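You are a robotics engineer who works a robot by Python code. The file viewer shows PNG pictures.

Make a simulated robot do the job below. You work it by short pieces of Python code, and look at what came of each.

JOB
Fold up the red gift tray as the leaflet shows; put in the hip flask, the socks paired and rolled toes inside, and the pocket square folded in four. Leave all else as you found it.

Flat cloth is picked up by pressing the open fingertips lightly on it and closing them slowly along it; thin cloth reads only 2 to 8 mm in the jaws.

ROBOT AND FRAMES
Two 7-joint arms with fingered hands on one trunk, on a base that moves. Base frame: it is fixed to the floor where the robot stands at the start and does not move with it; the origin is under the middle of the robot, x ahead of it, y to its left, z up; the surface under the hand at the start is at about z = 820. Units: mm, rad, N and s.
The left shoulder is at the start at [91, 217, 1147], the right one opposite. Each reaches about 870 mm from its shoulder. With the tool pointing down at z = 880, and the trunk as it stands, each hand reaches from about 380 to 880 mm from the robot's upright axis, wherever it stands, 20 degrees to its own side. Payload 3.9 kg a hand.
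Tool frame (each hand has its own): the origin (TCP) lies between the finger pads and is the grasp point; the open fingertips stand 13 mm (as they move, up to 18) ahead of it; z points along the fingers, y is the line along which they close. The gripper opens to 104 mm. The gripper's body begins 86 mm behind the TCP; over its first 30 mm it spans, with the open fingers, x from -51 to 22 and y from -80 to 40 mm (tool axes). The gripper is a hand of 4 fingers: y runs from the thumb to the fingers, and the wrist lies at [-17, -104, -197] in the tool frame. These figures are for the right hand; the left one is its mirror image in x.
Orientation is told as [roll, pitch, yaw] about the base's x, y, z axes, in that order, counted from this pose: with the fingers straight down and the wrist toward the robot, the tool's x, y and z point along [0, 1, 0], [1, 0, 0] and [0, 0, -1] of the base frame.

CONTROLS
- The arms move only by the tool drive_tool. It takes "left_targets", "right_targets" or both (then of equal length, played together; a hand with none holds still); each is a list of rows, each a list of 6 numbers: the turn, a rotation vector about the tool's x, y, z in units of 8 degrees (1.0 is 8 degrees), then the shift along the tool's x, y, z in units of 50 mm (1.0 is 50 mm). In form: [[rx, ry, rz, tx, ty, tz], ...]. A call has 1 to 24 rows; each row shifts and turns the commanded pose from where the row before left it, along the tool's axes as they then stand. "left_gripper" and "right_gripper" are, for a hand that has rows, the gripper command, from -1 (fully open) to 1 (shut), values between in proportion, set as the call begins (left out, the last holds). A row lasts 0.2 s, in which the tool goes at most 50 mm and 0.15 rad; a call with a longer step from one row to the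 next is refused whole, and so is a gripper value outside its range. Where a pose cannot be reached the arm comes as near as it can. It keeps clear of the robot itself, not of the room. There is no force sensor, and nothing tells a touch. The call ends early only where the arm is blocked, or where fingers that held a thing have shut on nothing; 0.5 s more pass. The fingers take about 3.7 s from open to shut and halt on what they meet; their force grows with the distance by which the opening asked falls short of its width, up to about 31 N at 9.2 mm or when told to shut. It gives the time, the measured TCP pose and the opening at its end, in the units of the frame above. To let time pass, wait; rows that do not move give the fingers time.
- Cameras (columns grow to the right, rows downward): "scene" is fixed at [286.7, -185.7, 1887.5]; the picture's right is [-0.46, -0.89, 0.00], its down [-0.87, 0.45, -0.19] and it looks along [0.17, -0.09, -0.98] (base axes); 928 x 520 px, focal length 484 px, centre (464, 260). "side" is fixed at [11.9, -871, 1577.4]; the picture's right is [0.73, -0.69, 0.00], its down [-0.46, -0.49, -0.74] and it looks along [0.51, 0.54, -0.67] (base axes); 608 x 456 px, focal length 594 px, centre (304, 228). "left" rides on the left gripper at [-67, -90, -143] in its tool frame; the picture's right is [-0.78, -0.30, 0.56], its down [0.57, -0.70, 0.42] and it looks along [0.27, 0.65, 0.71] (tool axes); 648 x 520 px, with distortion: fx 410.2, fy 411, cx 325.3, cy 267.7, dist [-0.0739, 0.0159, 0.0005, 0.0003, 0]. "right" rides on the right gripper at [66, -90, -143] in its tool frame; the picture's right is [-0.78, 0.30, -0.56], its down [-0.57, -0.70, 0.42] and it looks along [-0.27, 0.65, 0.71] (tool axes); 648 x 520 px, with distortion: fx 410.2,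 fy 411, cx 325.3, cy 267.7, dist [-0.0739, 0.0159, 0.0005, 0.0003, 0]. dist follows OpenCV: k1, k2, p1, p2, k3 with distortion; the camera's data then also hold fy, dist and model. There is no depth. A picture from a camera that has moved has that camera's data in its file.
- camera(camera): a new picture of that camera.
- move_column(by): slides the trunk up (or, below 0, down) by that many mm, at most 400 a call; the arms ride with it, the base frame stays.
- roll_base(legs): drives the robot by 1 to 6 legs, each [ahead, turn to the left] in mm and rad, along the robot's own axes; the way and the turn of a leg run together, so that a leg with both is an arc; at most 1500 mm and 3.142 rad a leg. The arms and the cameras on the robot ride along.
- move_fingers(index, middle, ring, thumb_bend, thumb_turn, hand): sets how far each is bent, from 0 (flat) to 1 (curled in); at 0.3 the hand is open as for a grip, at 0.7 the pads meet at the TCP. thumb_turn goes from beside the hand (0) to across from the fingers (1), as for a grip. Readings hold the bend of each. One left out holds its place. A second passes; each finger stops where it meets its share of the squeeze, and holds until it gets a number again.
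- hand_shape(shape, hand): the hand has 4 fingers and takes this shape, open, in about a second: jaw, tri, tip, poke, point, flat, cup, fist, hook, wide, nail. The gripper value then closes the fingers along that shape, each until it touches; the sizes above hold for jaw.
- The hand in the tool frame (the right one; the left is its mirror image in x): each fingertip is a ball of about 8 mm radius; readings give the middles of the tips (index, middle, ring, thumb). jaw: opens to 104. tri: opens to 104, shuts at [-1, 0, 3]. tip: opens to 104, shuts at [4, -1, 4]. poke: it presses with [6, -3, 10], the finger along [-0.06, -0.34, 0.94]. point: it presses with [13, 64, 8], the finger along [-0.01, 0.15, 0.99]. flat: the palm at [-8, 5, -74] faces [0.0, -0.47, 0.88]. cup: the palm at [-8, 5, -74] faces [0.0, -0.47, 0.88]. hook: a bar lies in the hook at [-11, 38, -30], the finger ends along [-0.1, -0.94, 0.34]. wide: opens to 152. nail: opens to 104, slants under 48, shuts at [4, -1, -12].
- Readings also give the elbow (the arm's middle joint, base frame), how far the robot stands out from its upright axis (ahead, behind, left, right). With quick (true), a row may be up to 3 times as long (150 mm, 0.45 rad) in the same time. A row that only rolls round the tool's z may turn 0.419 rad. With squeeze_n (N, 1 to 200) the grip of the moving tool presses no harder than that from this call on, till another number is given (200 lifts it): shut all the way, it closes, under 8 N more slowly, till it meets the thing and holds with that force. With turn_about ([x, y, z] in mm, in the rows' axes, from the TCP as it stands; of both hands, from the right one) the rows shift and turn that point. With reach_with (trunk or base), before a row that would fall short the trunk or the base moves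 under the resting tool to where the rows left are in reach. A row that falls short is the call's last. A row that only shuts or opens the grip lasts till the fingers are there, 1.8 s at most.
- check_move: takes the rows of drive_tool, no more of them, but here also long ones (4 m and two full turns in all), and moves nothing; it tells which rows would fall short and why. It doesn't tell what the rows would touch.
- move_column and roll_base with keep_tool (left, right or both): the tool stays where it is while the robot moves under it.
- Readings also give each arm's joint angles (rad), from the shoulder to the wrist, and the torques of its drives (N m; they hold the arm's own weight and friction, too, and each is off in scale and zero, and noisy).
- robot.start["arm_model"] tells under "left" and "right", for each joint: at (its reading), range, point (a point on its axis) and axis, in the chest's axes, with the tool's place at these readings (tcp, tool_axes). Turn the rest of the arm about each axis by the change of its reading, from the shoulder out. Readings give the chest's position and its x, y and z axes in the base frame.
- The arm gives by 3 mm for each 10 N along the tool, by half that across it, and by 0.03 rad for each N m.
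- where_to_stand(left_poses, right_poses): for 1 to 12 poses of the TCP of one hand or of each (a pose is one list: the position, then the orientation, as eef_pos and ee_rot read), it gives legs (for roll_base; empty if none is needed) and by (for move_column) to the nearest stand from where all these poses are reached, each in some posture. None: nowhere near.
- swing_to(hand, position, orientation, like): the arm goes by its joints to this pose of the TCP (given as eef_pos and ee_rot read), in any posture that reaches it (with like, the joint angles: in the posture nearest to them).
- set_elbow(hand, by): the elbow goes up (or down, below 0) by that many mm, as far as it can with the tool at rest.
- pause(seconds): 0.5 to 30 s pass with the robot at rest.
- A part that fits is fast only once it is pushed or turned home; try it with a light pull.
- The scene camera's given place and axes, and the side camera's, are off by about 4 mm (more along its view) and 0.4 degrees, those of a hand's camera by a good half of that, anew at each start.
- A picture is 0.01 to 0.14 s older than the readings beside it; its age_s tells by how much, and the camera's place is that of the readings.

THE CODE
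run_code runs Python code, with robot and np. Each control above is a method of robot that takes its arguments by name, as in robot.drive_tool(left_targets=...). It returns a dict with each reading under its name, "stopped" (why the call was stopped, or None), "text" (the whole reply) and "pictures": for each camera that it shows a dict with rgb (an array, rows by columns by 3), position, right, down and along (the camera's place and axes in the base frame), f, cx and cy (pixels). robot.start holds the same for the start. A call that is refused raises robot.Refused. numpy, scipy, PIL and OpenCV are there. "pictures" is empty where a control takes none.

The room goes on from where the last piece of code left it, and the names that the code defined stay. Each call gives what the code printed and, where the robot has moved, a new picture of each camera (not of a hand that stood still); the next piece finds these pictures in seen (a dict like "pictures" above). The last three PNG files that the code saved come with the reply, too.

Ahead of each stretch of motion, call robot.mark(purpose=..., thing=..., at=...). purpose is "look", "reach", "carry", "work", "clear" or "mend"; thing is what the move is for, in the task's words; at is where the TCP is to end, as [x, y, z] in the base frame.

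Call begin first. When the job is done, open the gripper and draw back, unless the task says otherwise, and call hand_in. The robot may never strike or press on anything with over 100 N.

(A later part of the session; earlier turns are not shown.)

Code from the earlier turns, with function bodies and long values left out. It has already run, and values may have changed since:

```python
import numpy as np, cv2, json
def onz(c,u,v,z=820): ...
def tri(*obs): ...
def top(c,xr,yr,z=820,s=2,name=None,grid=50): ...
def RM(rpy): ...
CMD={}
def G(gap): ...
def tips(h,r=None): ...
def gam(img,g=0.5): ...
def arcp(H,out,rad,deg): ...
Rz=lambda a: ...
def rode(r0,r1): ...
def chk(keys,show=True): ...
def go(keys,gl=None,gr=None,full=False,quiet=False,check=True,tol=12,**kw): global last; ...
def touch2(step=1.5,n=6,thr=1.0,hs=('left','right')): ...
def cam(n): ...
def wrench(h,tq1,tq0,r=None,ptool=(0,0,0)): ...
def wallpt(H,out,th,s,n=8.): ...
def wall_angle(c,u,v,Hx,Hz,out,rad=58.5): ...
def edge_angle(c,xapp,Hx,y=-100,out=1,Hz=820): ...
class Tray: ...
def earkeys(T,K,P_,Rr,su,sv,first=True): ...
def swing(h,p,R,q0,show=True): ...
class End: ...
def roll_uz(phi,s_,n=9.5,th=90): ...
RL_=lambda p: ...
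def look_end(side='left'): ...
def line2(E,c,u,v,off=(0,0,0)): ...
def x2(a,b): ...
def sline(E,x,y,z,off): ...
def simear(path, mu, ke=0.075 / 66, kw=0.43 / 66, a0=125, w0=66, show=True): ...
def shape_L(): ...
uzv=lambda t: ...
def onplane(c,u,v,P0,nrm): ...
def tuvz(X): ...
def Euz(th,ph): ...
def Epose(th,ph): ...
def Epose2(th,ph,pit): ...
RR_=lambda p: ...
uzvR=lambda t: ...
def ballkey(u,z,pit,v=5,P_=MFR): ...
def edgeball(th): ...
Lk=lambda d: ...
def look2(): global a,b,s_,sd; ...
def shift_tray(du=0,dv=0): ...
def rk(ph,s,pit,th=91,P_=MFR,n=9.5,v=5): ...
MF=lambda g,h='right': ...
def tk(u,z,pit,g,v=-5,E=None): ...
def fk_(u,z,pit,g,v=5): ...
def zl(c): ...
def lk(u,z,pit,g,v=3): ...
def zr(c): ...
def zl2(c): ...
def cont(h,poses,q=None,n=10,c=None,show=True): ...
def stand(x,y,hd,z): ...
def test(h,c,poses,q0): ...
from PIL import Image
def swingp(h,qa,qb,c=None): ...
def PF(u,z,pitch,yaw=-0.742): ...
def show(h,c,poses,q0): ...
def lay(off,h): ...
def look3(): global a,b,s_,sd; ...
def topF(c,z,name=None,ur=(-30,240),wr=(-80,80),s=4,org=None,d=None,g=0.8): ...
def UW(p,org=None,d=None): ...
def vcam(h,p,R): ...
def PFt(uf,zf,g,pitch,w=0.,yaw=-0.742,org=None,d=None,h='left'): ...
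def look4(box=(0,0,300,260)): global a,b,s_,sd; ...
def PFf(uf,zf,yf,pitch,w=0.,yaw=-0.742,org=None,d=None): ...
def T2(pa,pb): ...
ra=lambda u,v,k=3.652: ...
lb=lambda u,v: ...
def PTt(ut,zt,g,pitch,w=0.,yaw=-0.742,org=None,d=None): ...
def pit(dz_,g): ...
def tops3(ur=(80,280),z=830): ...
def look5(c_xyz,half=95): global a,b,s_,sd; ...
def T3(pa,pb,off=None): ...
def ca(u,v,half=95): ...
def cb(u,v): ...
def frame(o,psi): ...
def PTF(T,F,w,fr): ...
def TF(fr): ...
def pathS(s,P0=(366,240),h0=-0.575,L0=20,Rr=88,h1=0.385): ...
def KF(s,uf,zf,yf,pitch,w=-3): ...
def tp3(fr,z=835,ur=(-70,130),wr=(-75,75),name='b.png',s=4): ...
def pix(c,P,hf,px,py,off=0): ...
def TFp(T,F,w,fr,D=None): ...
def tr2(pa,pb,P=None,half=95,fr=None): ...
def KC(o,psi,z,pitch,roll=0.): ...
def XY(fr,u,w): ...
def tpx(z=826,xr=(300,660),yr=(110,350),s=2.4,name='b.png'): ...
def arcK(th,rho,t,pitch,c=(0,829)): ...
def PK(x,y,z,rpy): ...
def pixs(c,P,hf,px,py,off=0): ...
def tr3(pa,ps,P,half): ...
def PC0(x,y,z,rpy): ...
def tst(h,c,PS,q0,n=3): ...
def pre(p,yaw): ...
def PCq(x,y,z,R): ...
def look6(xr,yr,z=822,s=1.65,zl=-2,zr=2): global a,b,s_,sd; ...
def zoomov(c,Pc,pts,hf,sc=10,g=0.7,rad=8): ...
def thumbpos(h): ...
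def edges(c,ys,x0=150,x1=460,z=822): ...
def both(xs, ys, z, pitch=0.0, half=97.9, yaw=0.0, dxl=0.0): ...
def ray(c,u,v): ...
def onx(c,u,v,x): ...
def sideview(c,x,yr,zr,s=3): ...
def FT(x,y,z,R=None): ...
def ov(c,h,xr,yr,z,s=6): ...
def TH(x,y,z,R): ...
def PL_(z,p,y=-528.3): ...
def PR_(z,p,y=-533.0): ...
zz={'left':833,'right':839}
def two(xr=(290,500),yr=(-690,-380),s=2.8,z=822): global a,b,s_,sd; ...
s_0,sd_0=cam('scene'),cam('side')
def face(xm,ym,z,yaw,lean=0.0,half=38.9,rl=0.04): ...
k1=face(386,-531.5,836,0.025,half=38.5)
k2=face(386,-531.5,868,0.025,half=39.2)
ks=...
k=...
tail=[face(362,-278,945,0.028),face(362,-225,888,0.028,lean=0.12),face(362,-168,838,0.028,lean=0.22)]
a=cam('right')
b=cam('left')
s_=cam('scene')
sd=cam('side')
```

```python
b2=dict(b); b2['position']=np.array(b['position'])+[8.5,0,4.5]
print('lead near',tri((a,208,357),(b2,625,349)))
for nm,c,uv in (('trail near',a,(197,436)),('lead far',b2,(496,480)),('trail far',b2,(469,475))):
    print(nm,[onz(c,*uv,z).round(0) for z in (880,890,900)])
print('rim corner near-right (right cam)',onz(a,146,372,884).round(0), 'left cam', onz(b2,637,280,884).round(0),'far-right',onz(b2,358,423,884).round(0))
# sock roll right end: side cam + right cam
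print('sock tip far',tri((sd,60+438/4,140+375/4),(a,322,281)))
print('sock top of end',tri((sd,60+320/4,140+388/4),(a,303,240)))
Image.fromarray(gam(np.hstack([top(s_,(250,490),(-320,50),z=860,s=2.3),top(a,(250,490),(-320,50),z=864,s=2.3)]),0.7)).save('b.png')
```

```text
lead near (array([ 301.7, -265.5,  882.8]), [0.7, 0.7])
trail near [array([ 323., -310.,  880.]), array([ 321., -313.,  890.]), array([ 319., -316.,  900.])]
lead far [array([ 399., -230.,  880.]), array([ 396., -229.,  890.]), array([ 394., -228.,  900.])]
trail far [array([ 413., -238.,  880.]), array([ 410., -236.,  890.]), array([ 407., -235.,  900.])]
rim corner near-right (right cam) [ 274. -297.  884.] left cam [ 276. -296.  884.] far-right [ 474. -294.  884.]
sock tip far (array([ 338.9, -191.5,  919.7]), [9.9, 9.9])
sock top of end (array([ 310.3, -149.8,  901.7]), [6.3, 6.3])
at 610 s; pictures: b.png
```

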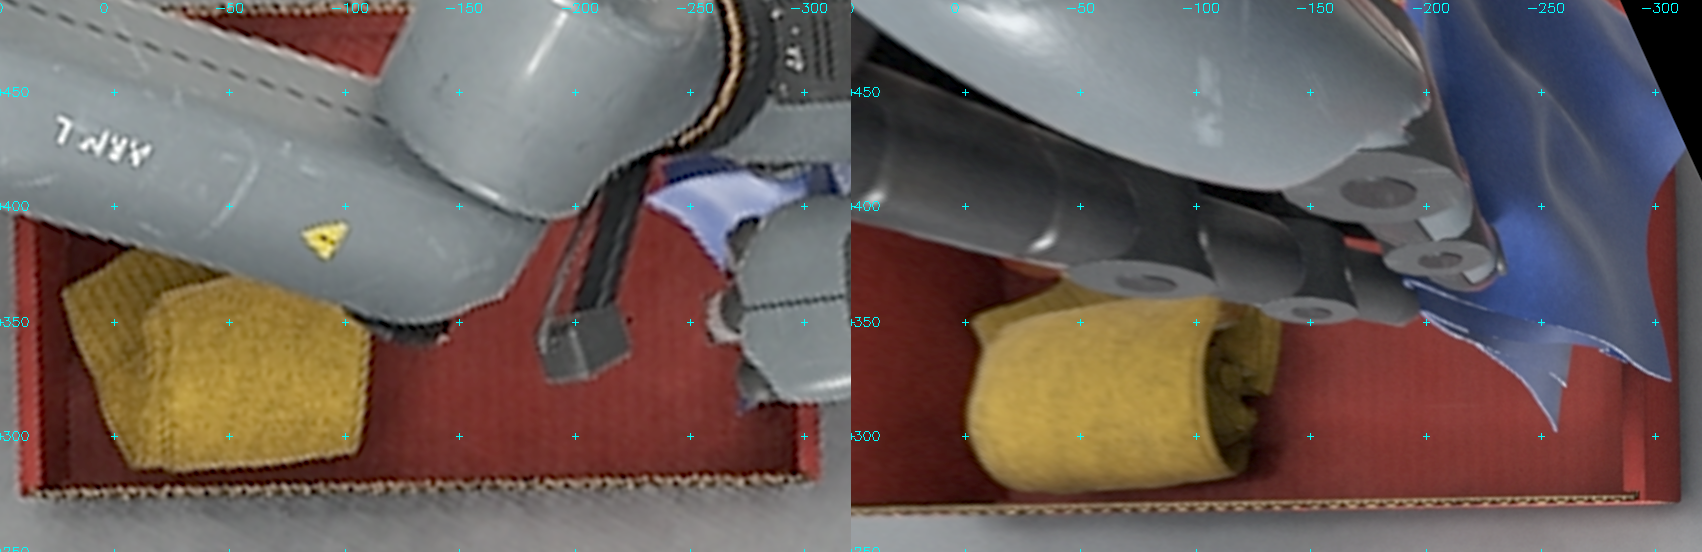

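```python
robot.mark(purpose='carry',thing='pocket square',at=[401,-166,842])
ks=[face(362,-325,1008,0.028,half=39.2),face(362,-365,1000,0.028,half=39.2),face(362,-378,975,0.028,half=39.2),face(362,-366,952,0.028,half=39.2),face(362,-330,944,0.028,half=39.2),face(362,-285,940,0.028,half=39.2,lean=0.05),face(362,-245,922,0.028,half=39.2,lean=0.12)]
for k,v in zip(ks,(22,22,15,15,18,18,16)): k['v']=v
r=go(ks,full=True)
a=cam('right'); b=cam('left'); s_=cam('scene'); sd=cam('side')
Image.fromarray(np.hstack([gam(b['rgb'],0.55),gam(a['rgb'],0.55)])).save('a.png')
Image.fromarray(cv2.resize(gam(sd['rgb'],0.7)[140:360,60:340],None,fx=4,fy=4,interpolation=cv2.INTER_CUBIC)).save('c.png')
```

```text
left [ 402.4 -244.9  927.6] [ 0.037 -0.108 -1.476] err [ 1.3 -0.4  1.7] [ 0.002  0.003 -0.004] gap 8.4 q [ 1.4   1.57 -2.03  2.38  0.3  -0.3   1.05]
    bend [0.7, 0.69, 0.7, 0.68, 1.0] tips [[-8.0, 10.4, 3.0], [10.8, 10.0, 2.7], [29.9, 6.7, 0.4], [-0.5, -4.8, -0.4]] tq [12.65, 2.88, 6.34, 1.06, -0.57, 0.18, 0.29]
right [ 323.5 -245.6  928.1] [0.002 0.107 1.644] err [ 0.8 -0.9 -1.6] [ 0.003  0.002 -0.   ] gap 0.0 q [ 1.04  0.49 -1.12  1.56 -1.52  1.33  2.02]
    bend [0.69, 0.7, 0.72, 0.7, 1.0] tips [[6.9, 6.4, 5.3], [-11.0, 5.5, 4.9], [-29.1, 0.1, 0.9], [-0.5, -9.9, 4.1]] tq [10.92, 1.75, 7.28, 2.53, 1.43, -0.25, 0.06]
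at 614 s; pictures: scene, right, left, side, a.png, c.png
```

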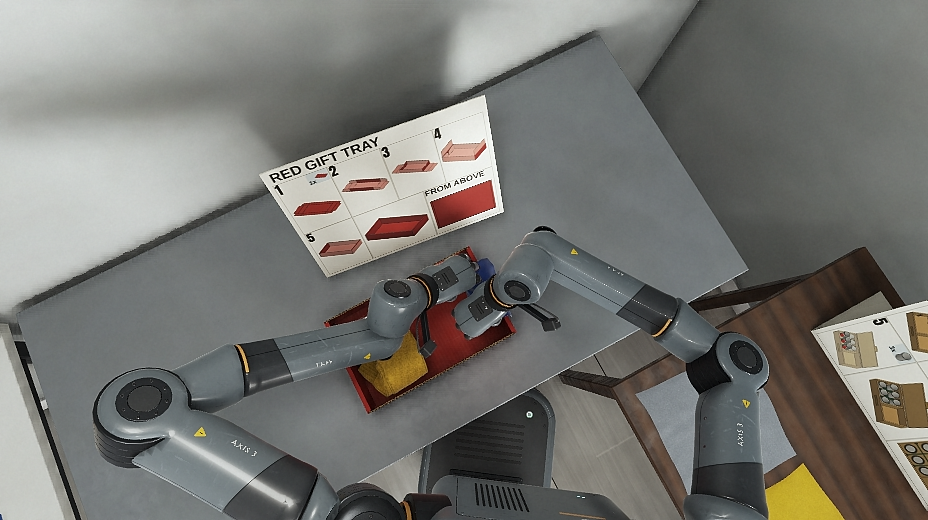

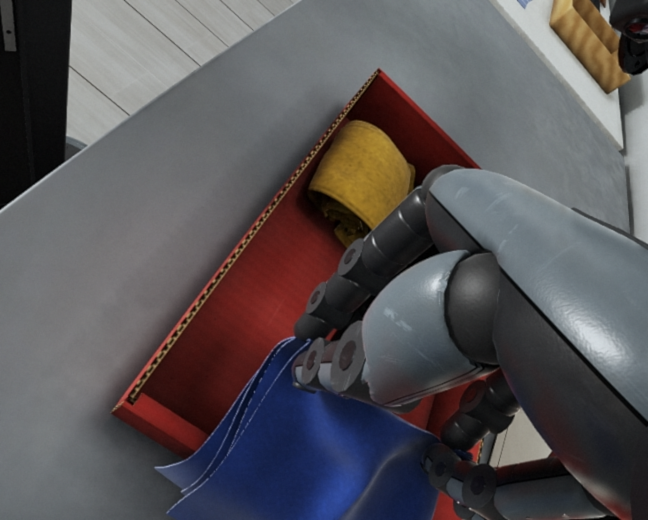

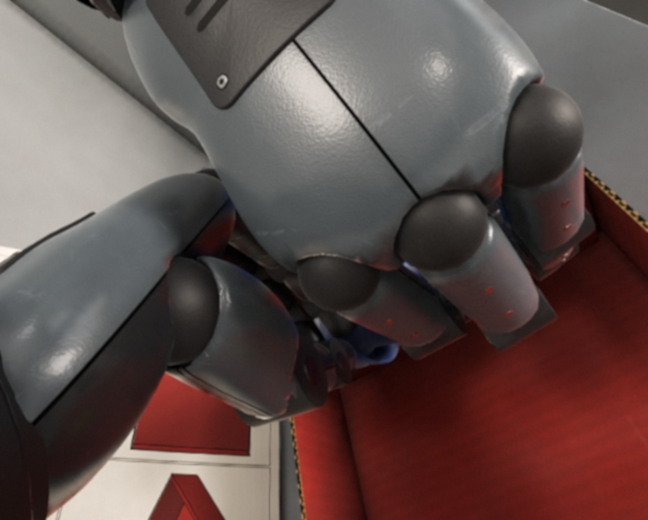

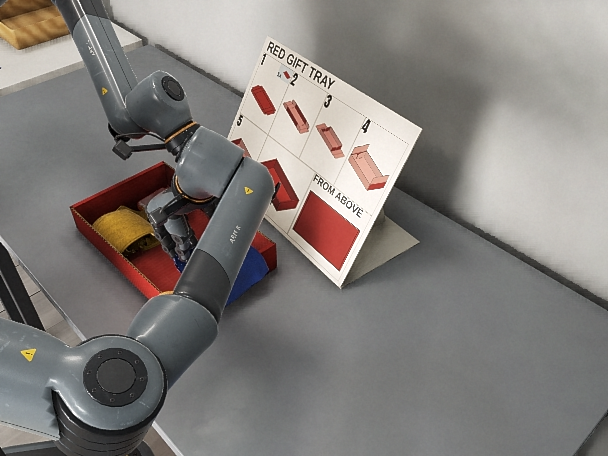

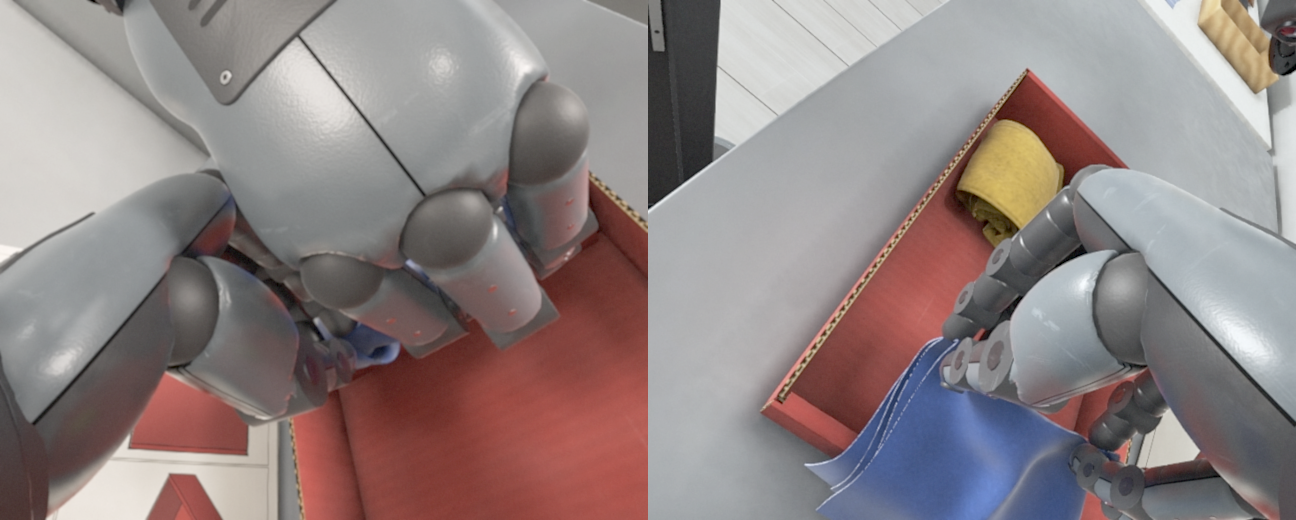

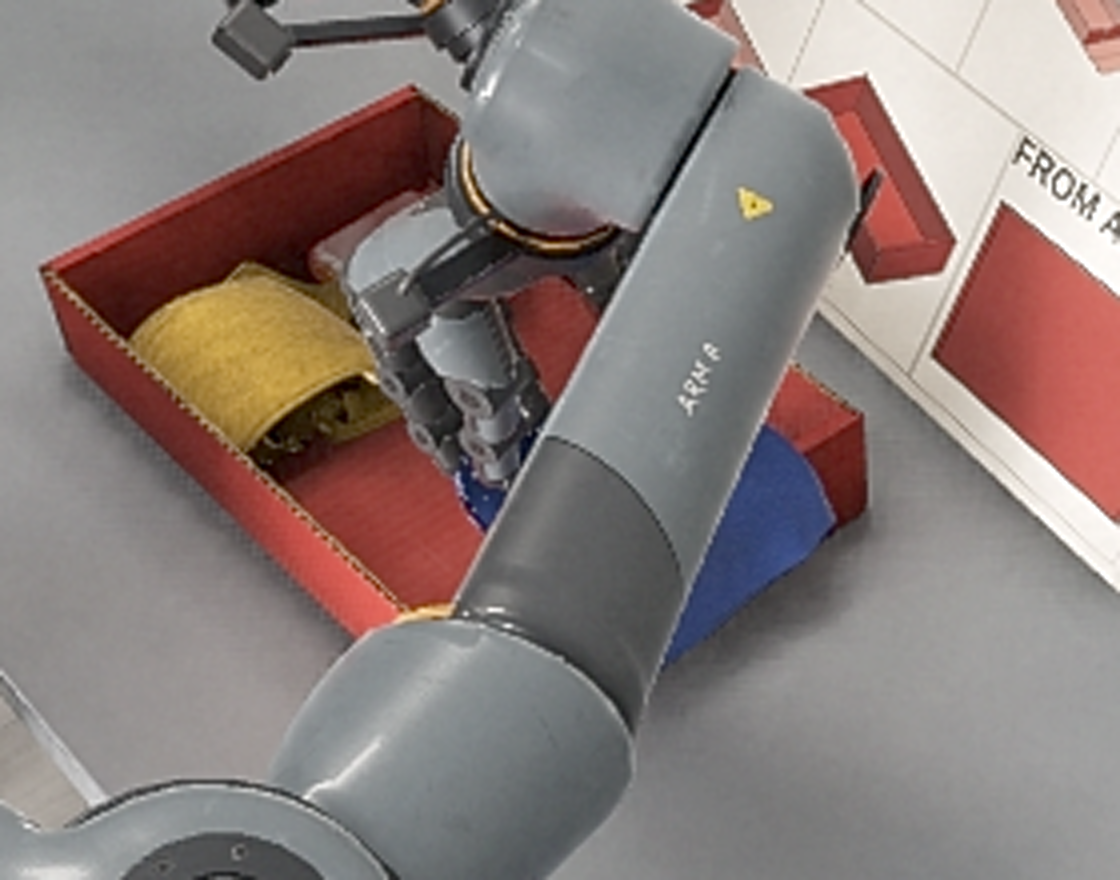

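```python
ks=[face(362,-215,899,0.028,half=39.2,lean=0.17),face(362,-194,876,0.028,half=39.2,lean=0.2),face(362,-180,854,0.028,half=39.2,lean=0.22),face(362,-165,842,0.028,half=39.2,lean=0.22)]
for k,v in zip(ks,(14,12,12,8)): k['v']=v
r=go(ks,full=True)
print(tips('left'),tips('right'))
a=cam('right'); b=cam('left'); s_=cam('scene'); sd=cam('side')
Image.fromarray(np.hstack([gam(b['rgb'],0.55),gam(a['rgb'],0.55)])).save('a.png')
Image.fromarray(cv2.resize(gam(sd['rgb'],0.7)[140:360,60:340],None,fx=4,fy=4,interpolation=cv2.INTER_CUBIC)).save('c.png')
Image.fromarray(gam(np.hstack([top(s_,(250,490),(-320,-60),z=826,s=3),top(a,(250,490),(-320,-60),z=828,s=3)]),0.6)).save('b.png')
```

```text
left [ 402.7 -164.6  848.5] [ 0.044 -0.21  -1.473] err [ 1.6 -0.5  2.6] [ 0.    -0.004  0.001] gap 8.4 q [ 0.13  1.59 -1.01  2.16 -0.48 -0.01  1.42]
    bend [0.7, 0.69, 0.7, 0.68, 1.0] tips [[-8.0, 10.4, 3.0], [10.8, 10.0, 2.7], [29.9, 6.7, 0.4], [-0.5, -4.8, -0.4]] tq [9.02, 8.86, 5.76, 2.66, -0.06, -0.15, 0.31]
right [ 322.3 -165.3  848.1] [0.009 0.208 1.644] err [-0.4 -1.  -1.4] [ 0.001  0.009 -0.002] gap 0.0 q [ 1.05  0.24 -1.3   1.4  -1.7   1.21  2.15]
    bend [0.69, 0.7, 0.72, 0.7, 1.0] tips [[7.3, 6.1, 5.2], [-11.0, 5.5, 4.9], [-29.1, 0.1, 0.9], [-0.5, -9.9, 4.1]] tq [10.45, -0.46, 6.75, 2.31, 1.17, 0.07, 0.13]
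[[ 395.9 -176.2  847.4]
 [ 414.6 -173.7  848.4]
 [ 433.1 -168.   850.8]
 [ 401.7 -159.9  847.9]] [[ 314.6 -160.9  841.8]
 [ 332.9 -160.2  842.1]
 [ 351.3 -163.3  846.9]
 [ 323.5 -175.8  846.1]]
at 617 s; pictures: scene, right, left, side, a.png, c.png, b.png
```

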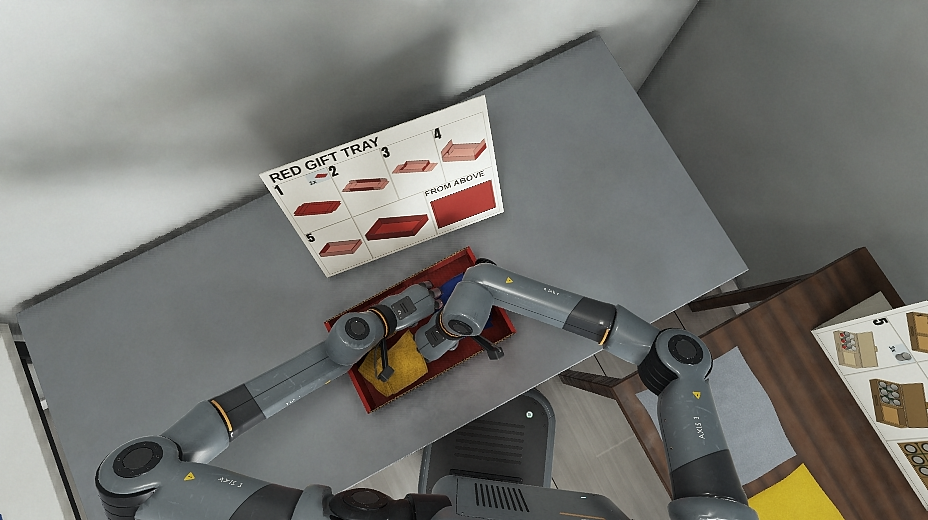

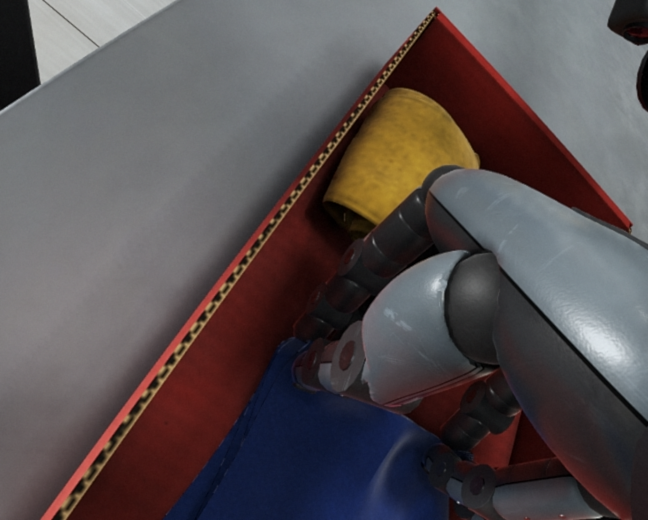

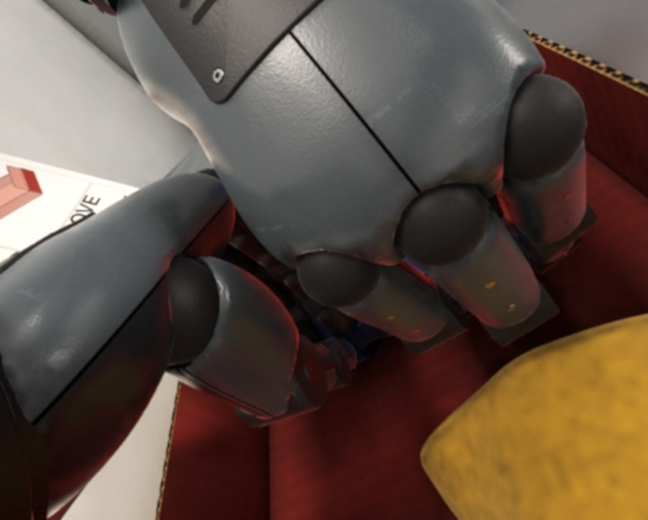

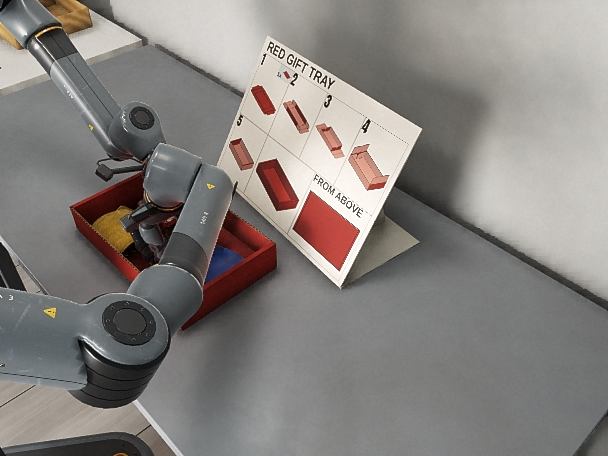

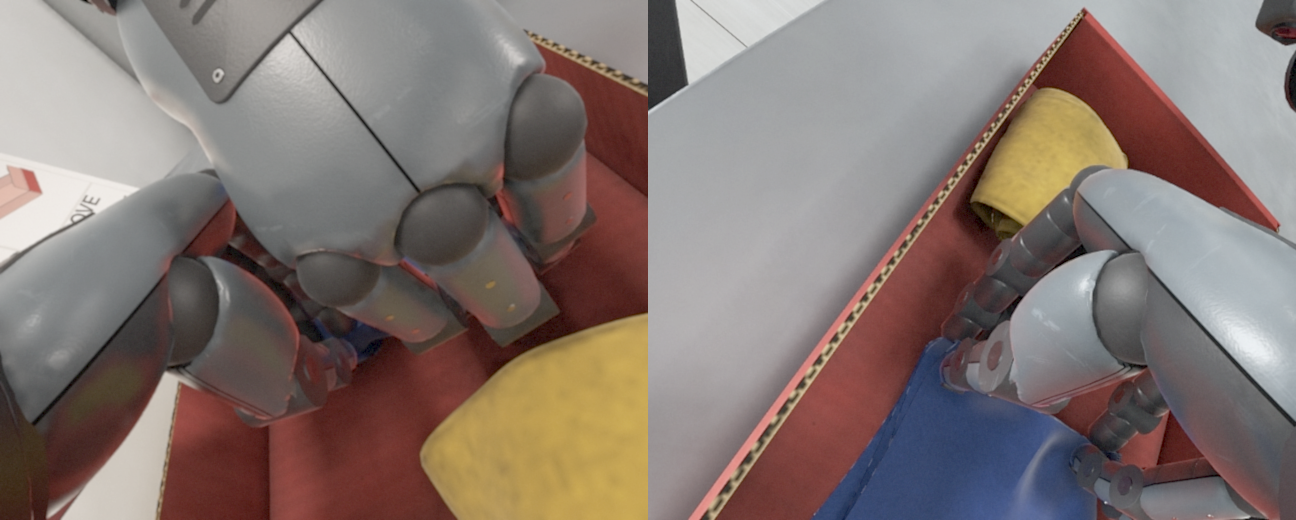

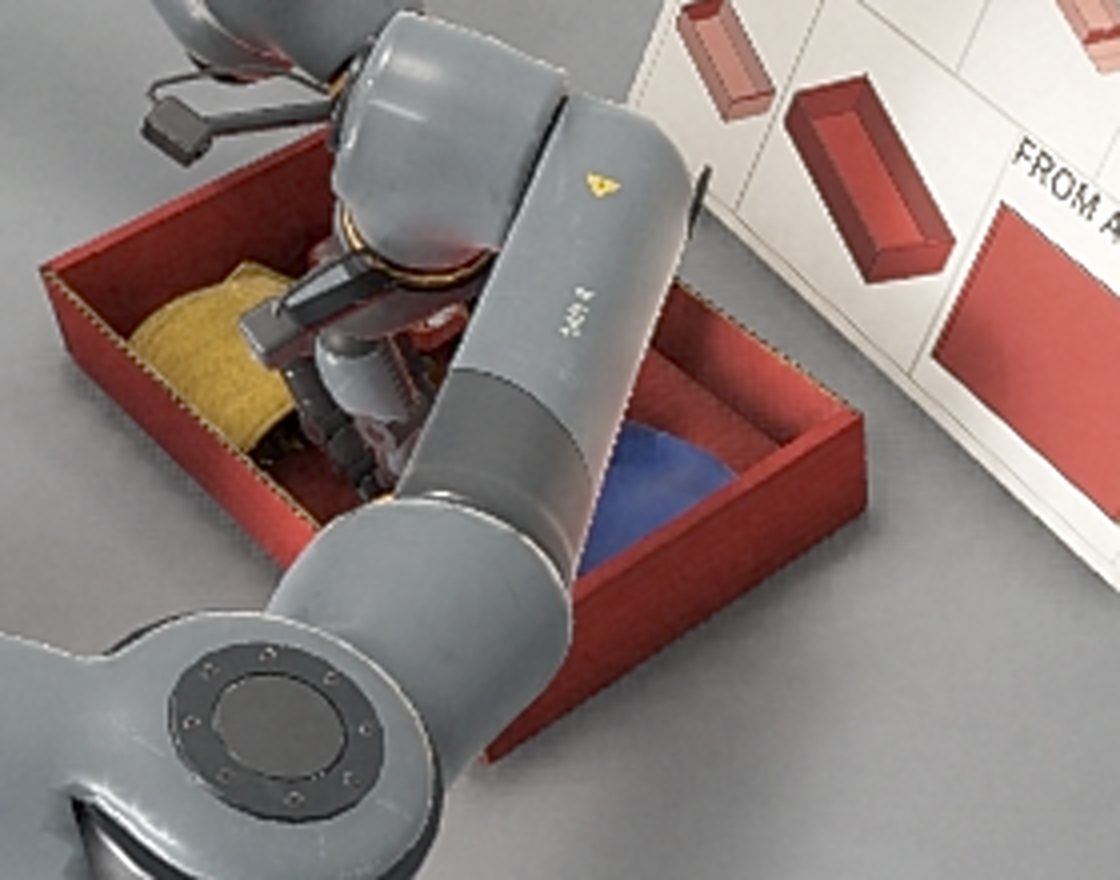

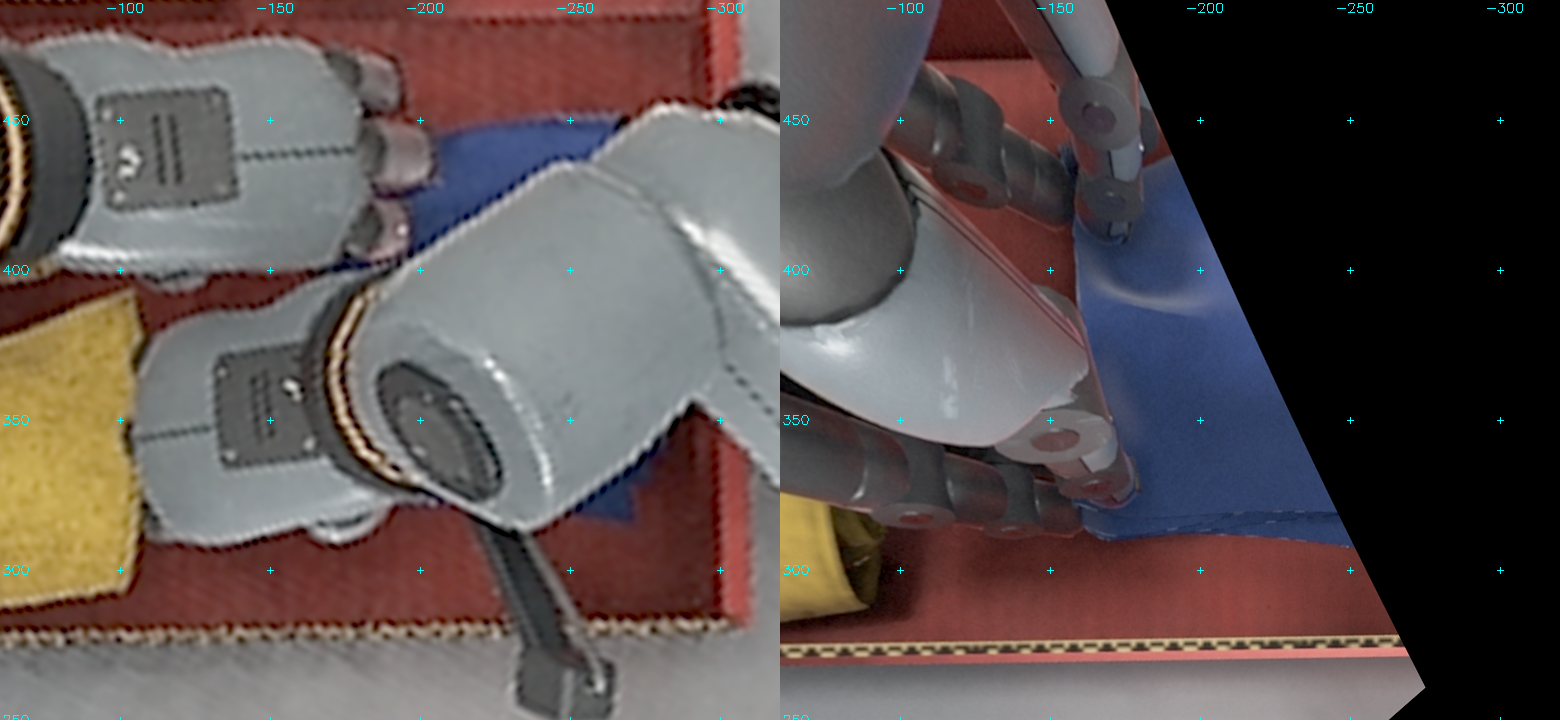

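```python
robot.mark(purpose='clear',thing='pocket square',at=[401,-150,960])
pl,pr=CMD['left'][0].copy(),CMD['right'][0].copy()
go([dict(L=(pl+[0,1,-9],None),R=(pr+[0,1,-2.5],None),n=2)],quiet=True)
r=go([dict(L=(pl+[0,2,-8.5],None),R=(pr+[0,2,-2],None),n=2),dict(L=(pl+[0,7,-4],None),R=(pr+[0,5,3],None),n=5)],gl=G(28),gr=G(28),full=True)
print(tips('left'),tips('right'))
a=cam('right'); b=cam('left'); s_=cam('scene'); sd=cam('side')
Image.fromarray(np.hstack([gam(b['rgb'],0.5),gam(a['rgb'],0.5)])).save('a.png')
```

```text
left [ 402.6 -157.4  844.1] [ 0.046 -0.21  -1.473] err [ 1.5 -0.3  2.2] [ 0.001 -0.006  0.001] gap 29.6 q [ 0.05  1.58 -0.94  2.15 -0.48  0.    1.4 ]
    bend [0.59, 0.6, 0.59, 0.58, 1.0] tips [[-8.8, 22.5, 4.7], [11.3, 22.3, 4.1], [30.8, 21.8, 0.3], [0.2, -25.6, 2.9]] tq [8.21, 7.72, 6.32, 2.92, -0.07, 0.05, 0.32]
right [ 322.6 -160.1  851.5] [0.009 0.21  1.644] err [-0.1 -0.8 -1. ] [-0.001  0.009 -0.002] gap 27.1 q [ 1.06  0.23 -1.29  1.4  -1.7   1.21  2.16]
    bend [0.59, 0.59, 0.59, 0.59, 1.0] tips [[9.8, 22.2, 4.3], [-11.5, 21.8, 4.1], [-31.6, 22.0, 1.3], [0.1, -23.5, 3.1]] tq [10.32, 0.25, 6.93, 3.11, 1.29, -0.21, -0.01]
[[ 396.3 -181.2  843.8]
 [ 416.2 -178.7  845.3]
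 [ 435.3 -175.4  849.7]
 [ 400.5 -133.   835.9]] [[ 311.3 -140.   842.8]
 [ 332.5 -138.9  842.8]
 [ 352.6 -136.7  845.4]
 [ 324.2 -183.7  853.4]]
at 621 s; pictures: scene, right, left, side, a.png
```

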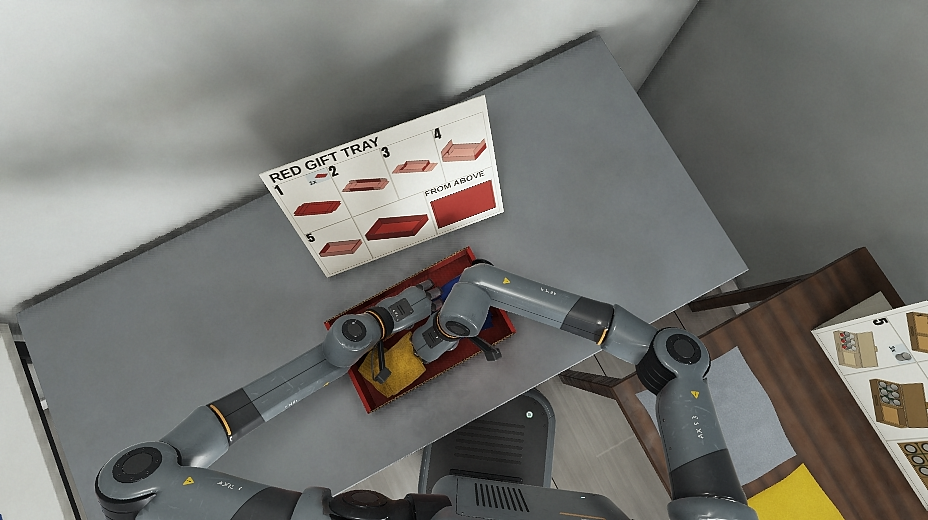

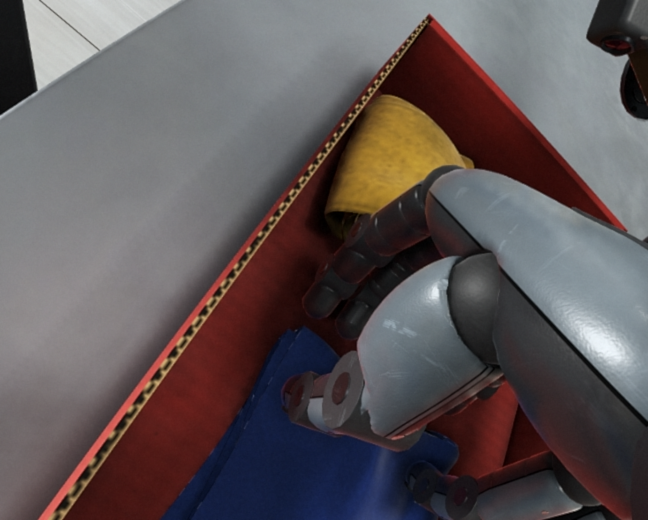

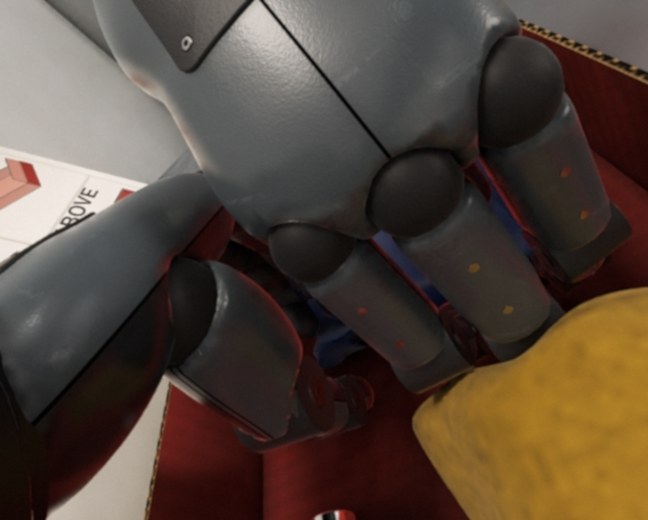

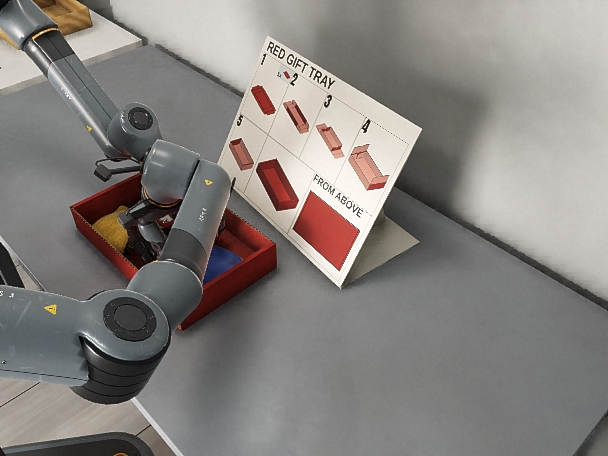

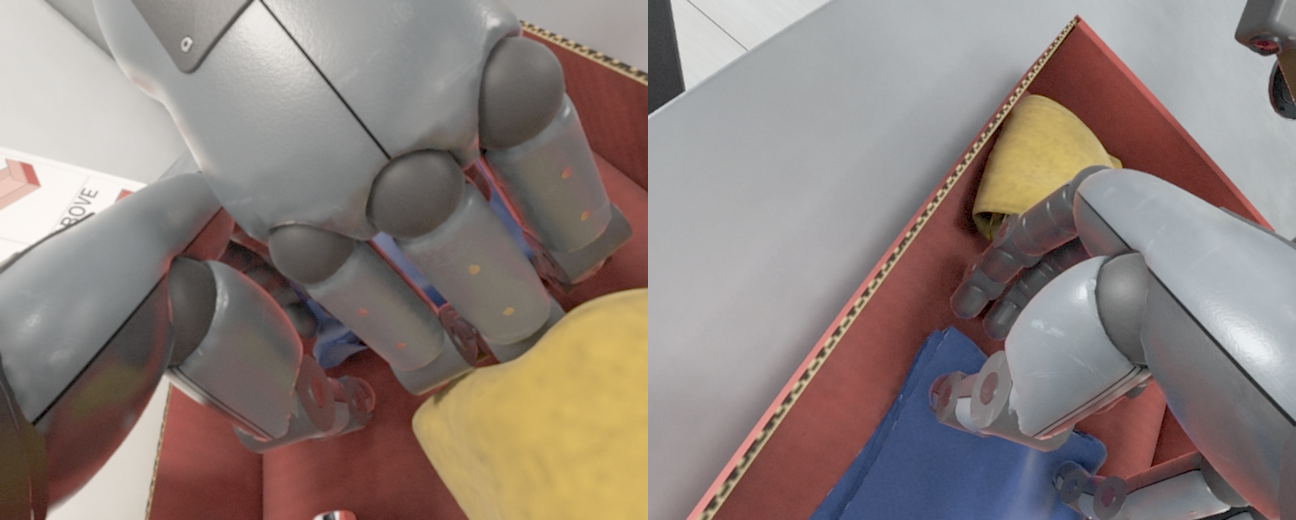

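```python
pl,pr=CMD['left'][0].copy(),CMD['right'][0].copy()
robot.mark(purpose='clear',thing='pocket square',at=[370,130,1010])
k1=dict(L=(pl+[0,1,14],None),R=(pr+[0,-7,14],None),n=2)
k2=dict(L=(pl+[0,4,70],None),R=(pr+[0,-12,70],None),v=28)
k3=dict(L=([398,-110,975],RM([0.03,-0.12,-1.47])),R=([320,-225,975],RM([0,0.15,1.64])),v=40)
k4=dict(L=([370,130,1010],RM([0,0,-1.3])),R=([330,-440,1005],RM([0,0.0,1.5])),v=48)
print(chk([k1,k2,k3,k4]))
go([k1,k2],quiet=True)
r=go([k3,k4],gl=-1,gr=-1,full=True)
a=cam('right'); b=cam('left'); s_=cam('scene'); sd=cam('side')
Image.fromarray(np.hstack([gam(b['rgb'],0.55),gam(a['rgb'],0.55)])).save('a.png')
Image.fromarray(cv2.resize(gam(sd['rgb'],0.7)[140:360,60:340],None,fx=4,fy=4,interpolation=cv2.INTER_CUBIC)).save('c.png')
Image.fromarray(gam(top(s_,(250,510),(-330,60),z=826,s=3.5),0.6)).save('b.png')
```

```text
13 rows; ok
True
left [ 372.   128.5 1011.3] [ 0.004 -0.002 -1.304] err [ 2.  -1.5  1.3] [-0.001 -0.004 -0.004] gap 93.9 q [-0.92  0.58  1.03  2.17 -1.4   1.57  2.02]
    bend [0.31, 0.3, 0.3, 0.36, 0.98] tips [[-11.5, 58.9, 2.0], [10.6, 59.8, 4.3], [35.4, 59.8, 1.0], [-0.3, -59.6, 0.4]] tq [-0.24, 6.28, 6.45, 2.83, 1.34, -0.4, 0.37]
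right [ 330.5 -441.2 1003.1] [2.000e-03 1.000e-03 1.503e+00] err [ 0.5 -1.2 -1.9] [-0.001  0.002  0.003] gap 96.4 q [ 0.99  0.82 -0.86  1.41 -1.27  1.54  1.74]
    bend [0.31, 0.3, 0.3, 0.34, 0.98] tips [[12.2, 57.1, 3.0], [-11.5, 59.6, 4.4], [-34.7, 60.1, -0.3], [-0.2, -60.0, 0.7]] tq [12.57, 4.89, 7.54, 1.47, 1.4, 0.09, 0.06]
at 626 s; pictures: scene, right, left, side, a.png, c.png, b.png
```

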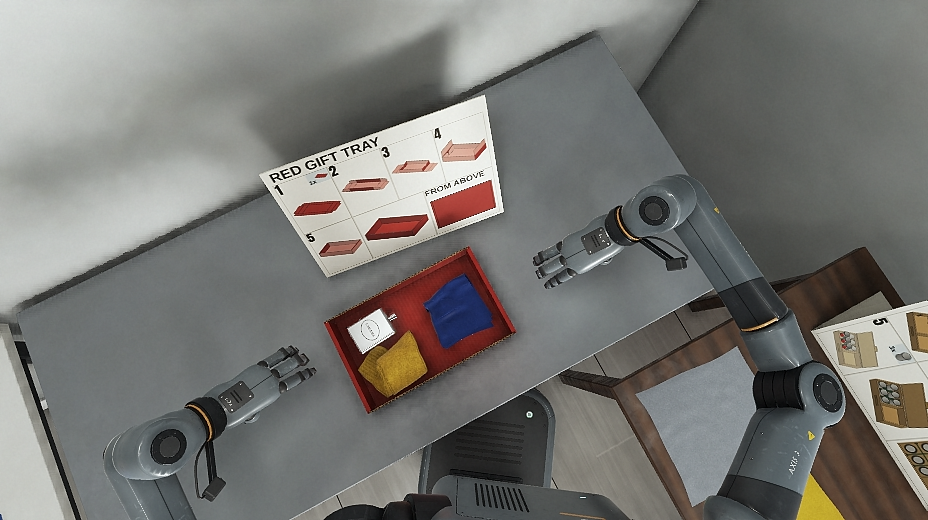

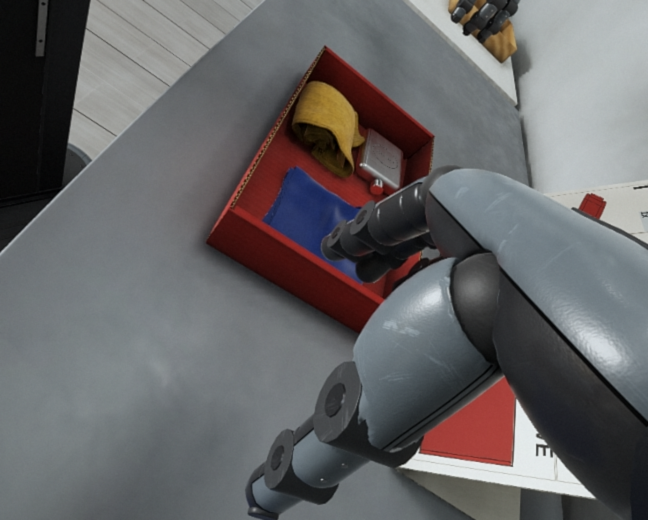

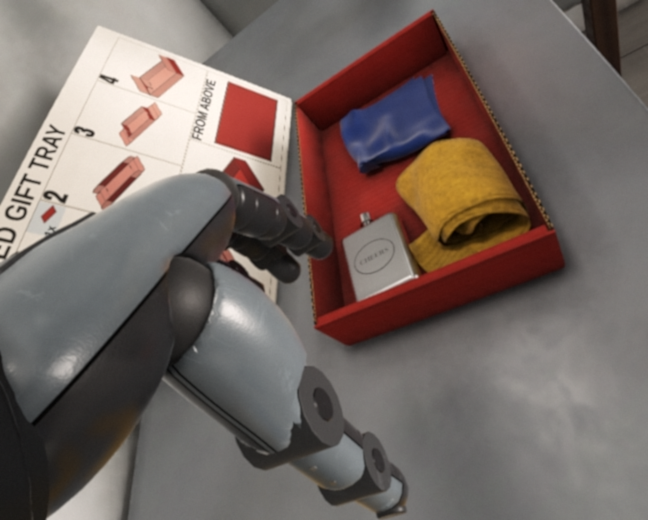

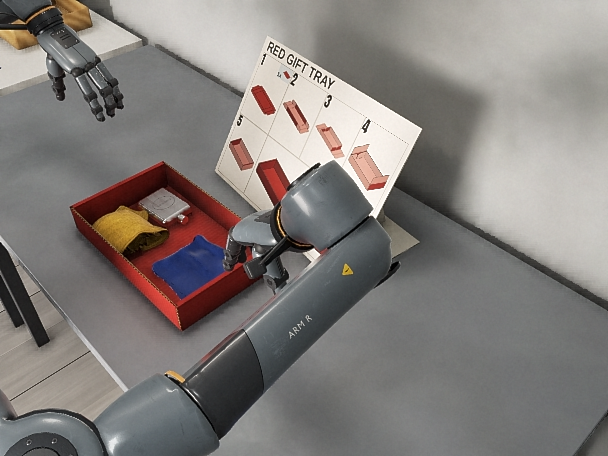

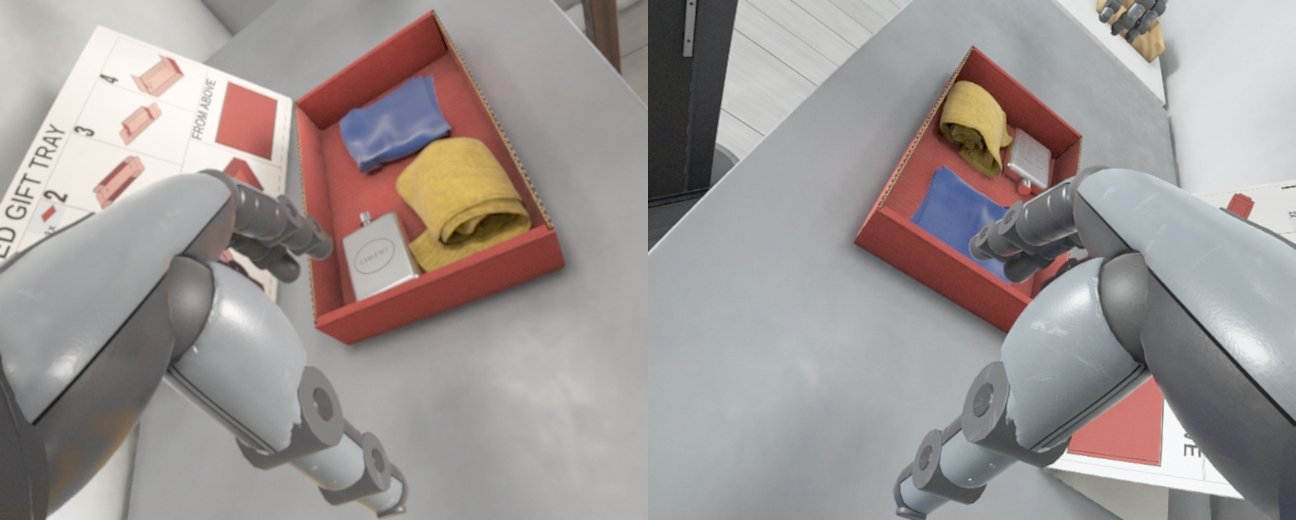

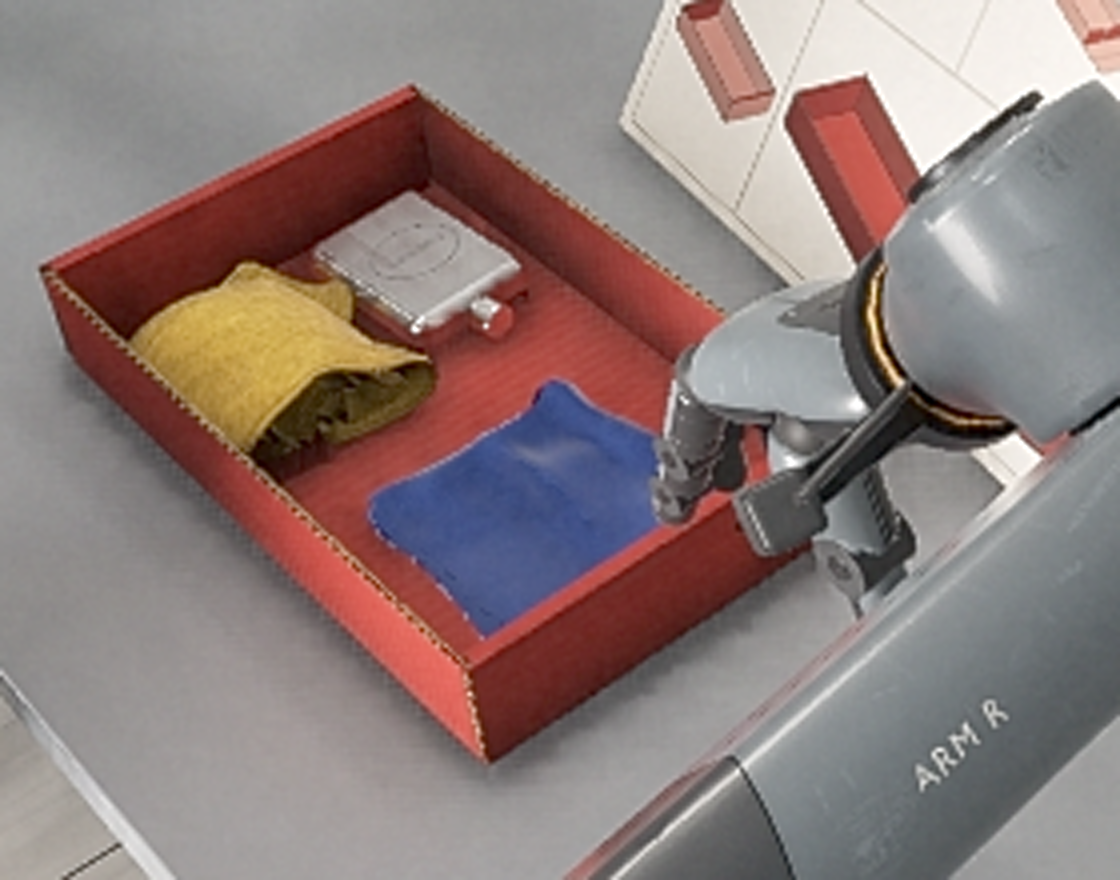

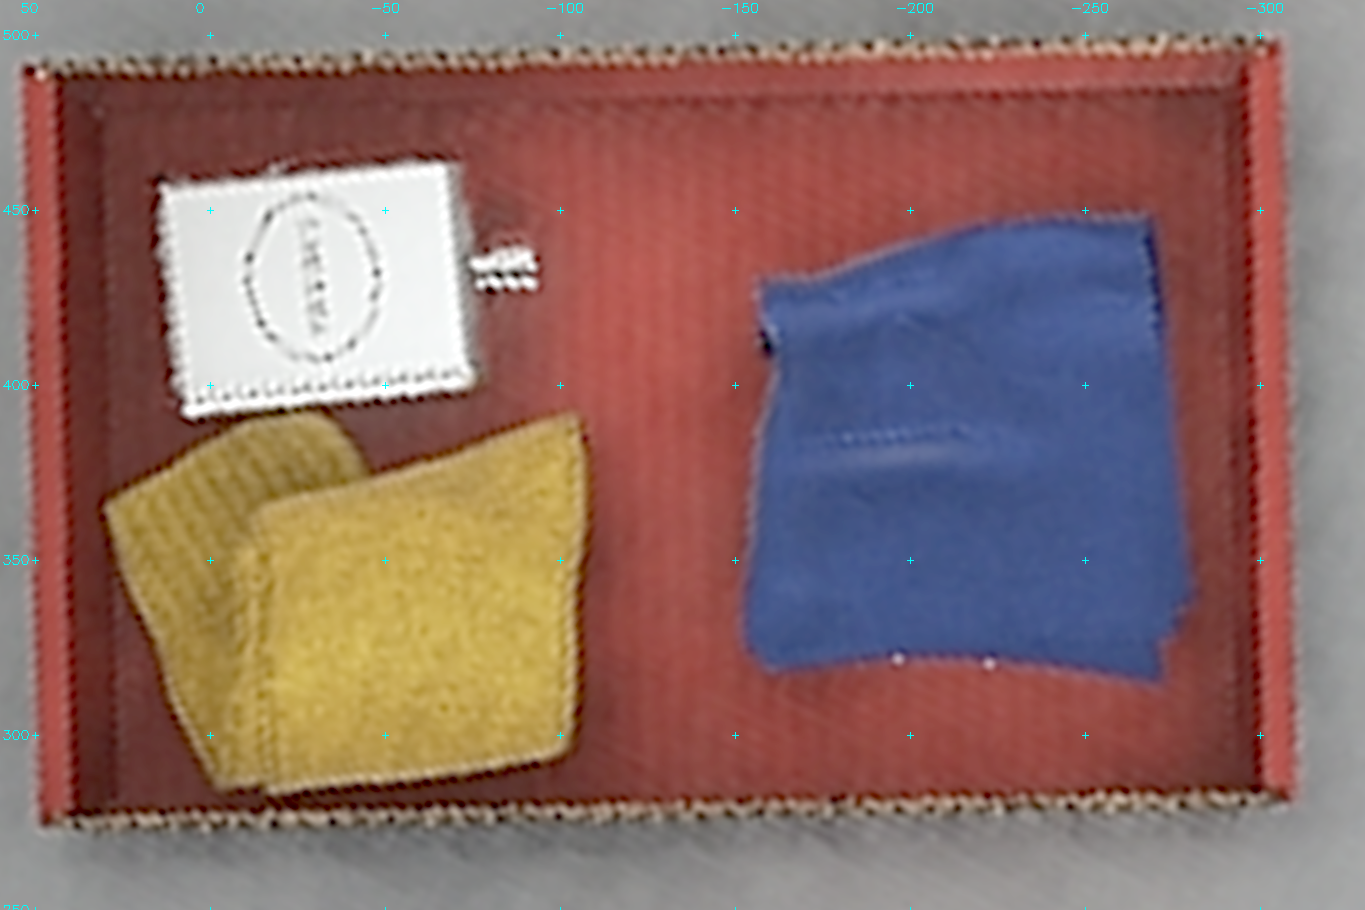

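```python
Image.fromarray(np.hstack([cv2.resize(gam(b['rgb'],0.6)[50:210,320:480],None,fx=5.5,fy=5.5,interpolation=cv2.INTER_CUBIC),cv2.resize(gam(b['rgb'],0.6)[125:285,385:545],None,fx=5.5,fy=5.5,interpolation=cv2.INTER_CUBIC)])).save('a.png')
Image.fromarray(cv2.resize(gam(a['rgb'],0.55)[60:290,230:440],None,fx=5,fy=5,interpolation=cv2.INTER_CUBIC)).save('c.png')
p0=robot.start['pictures']
Image.fromarray(np.vstack([np.hstack([p0['scene']['rgb'],s_['rgb']]),np.hstack([np.pad(p0['side']['rgb'],((0,0),(0,320),(0,0))),np.pad(sd['rgb'],((0,0),(0,320),(0,0)))])])).save('b.png')
```

```text
at 626 s; pictures: a.png, c.png, b.png
```

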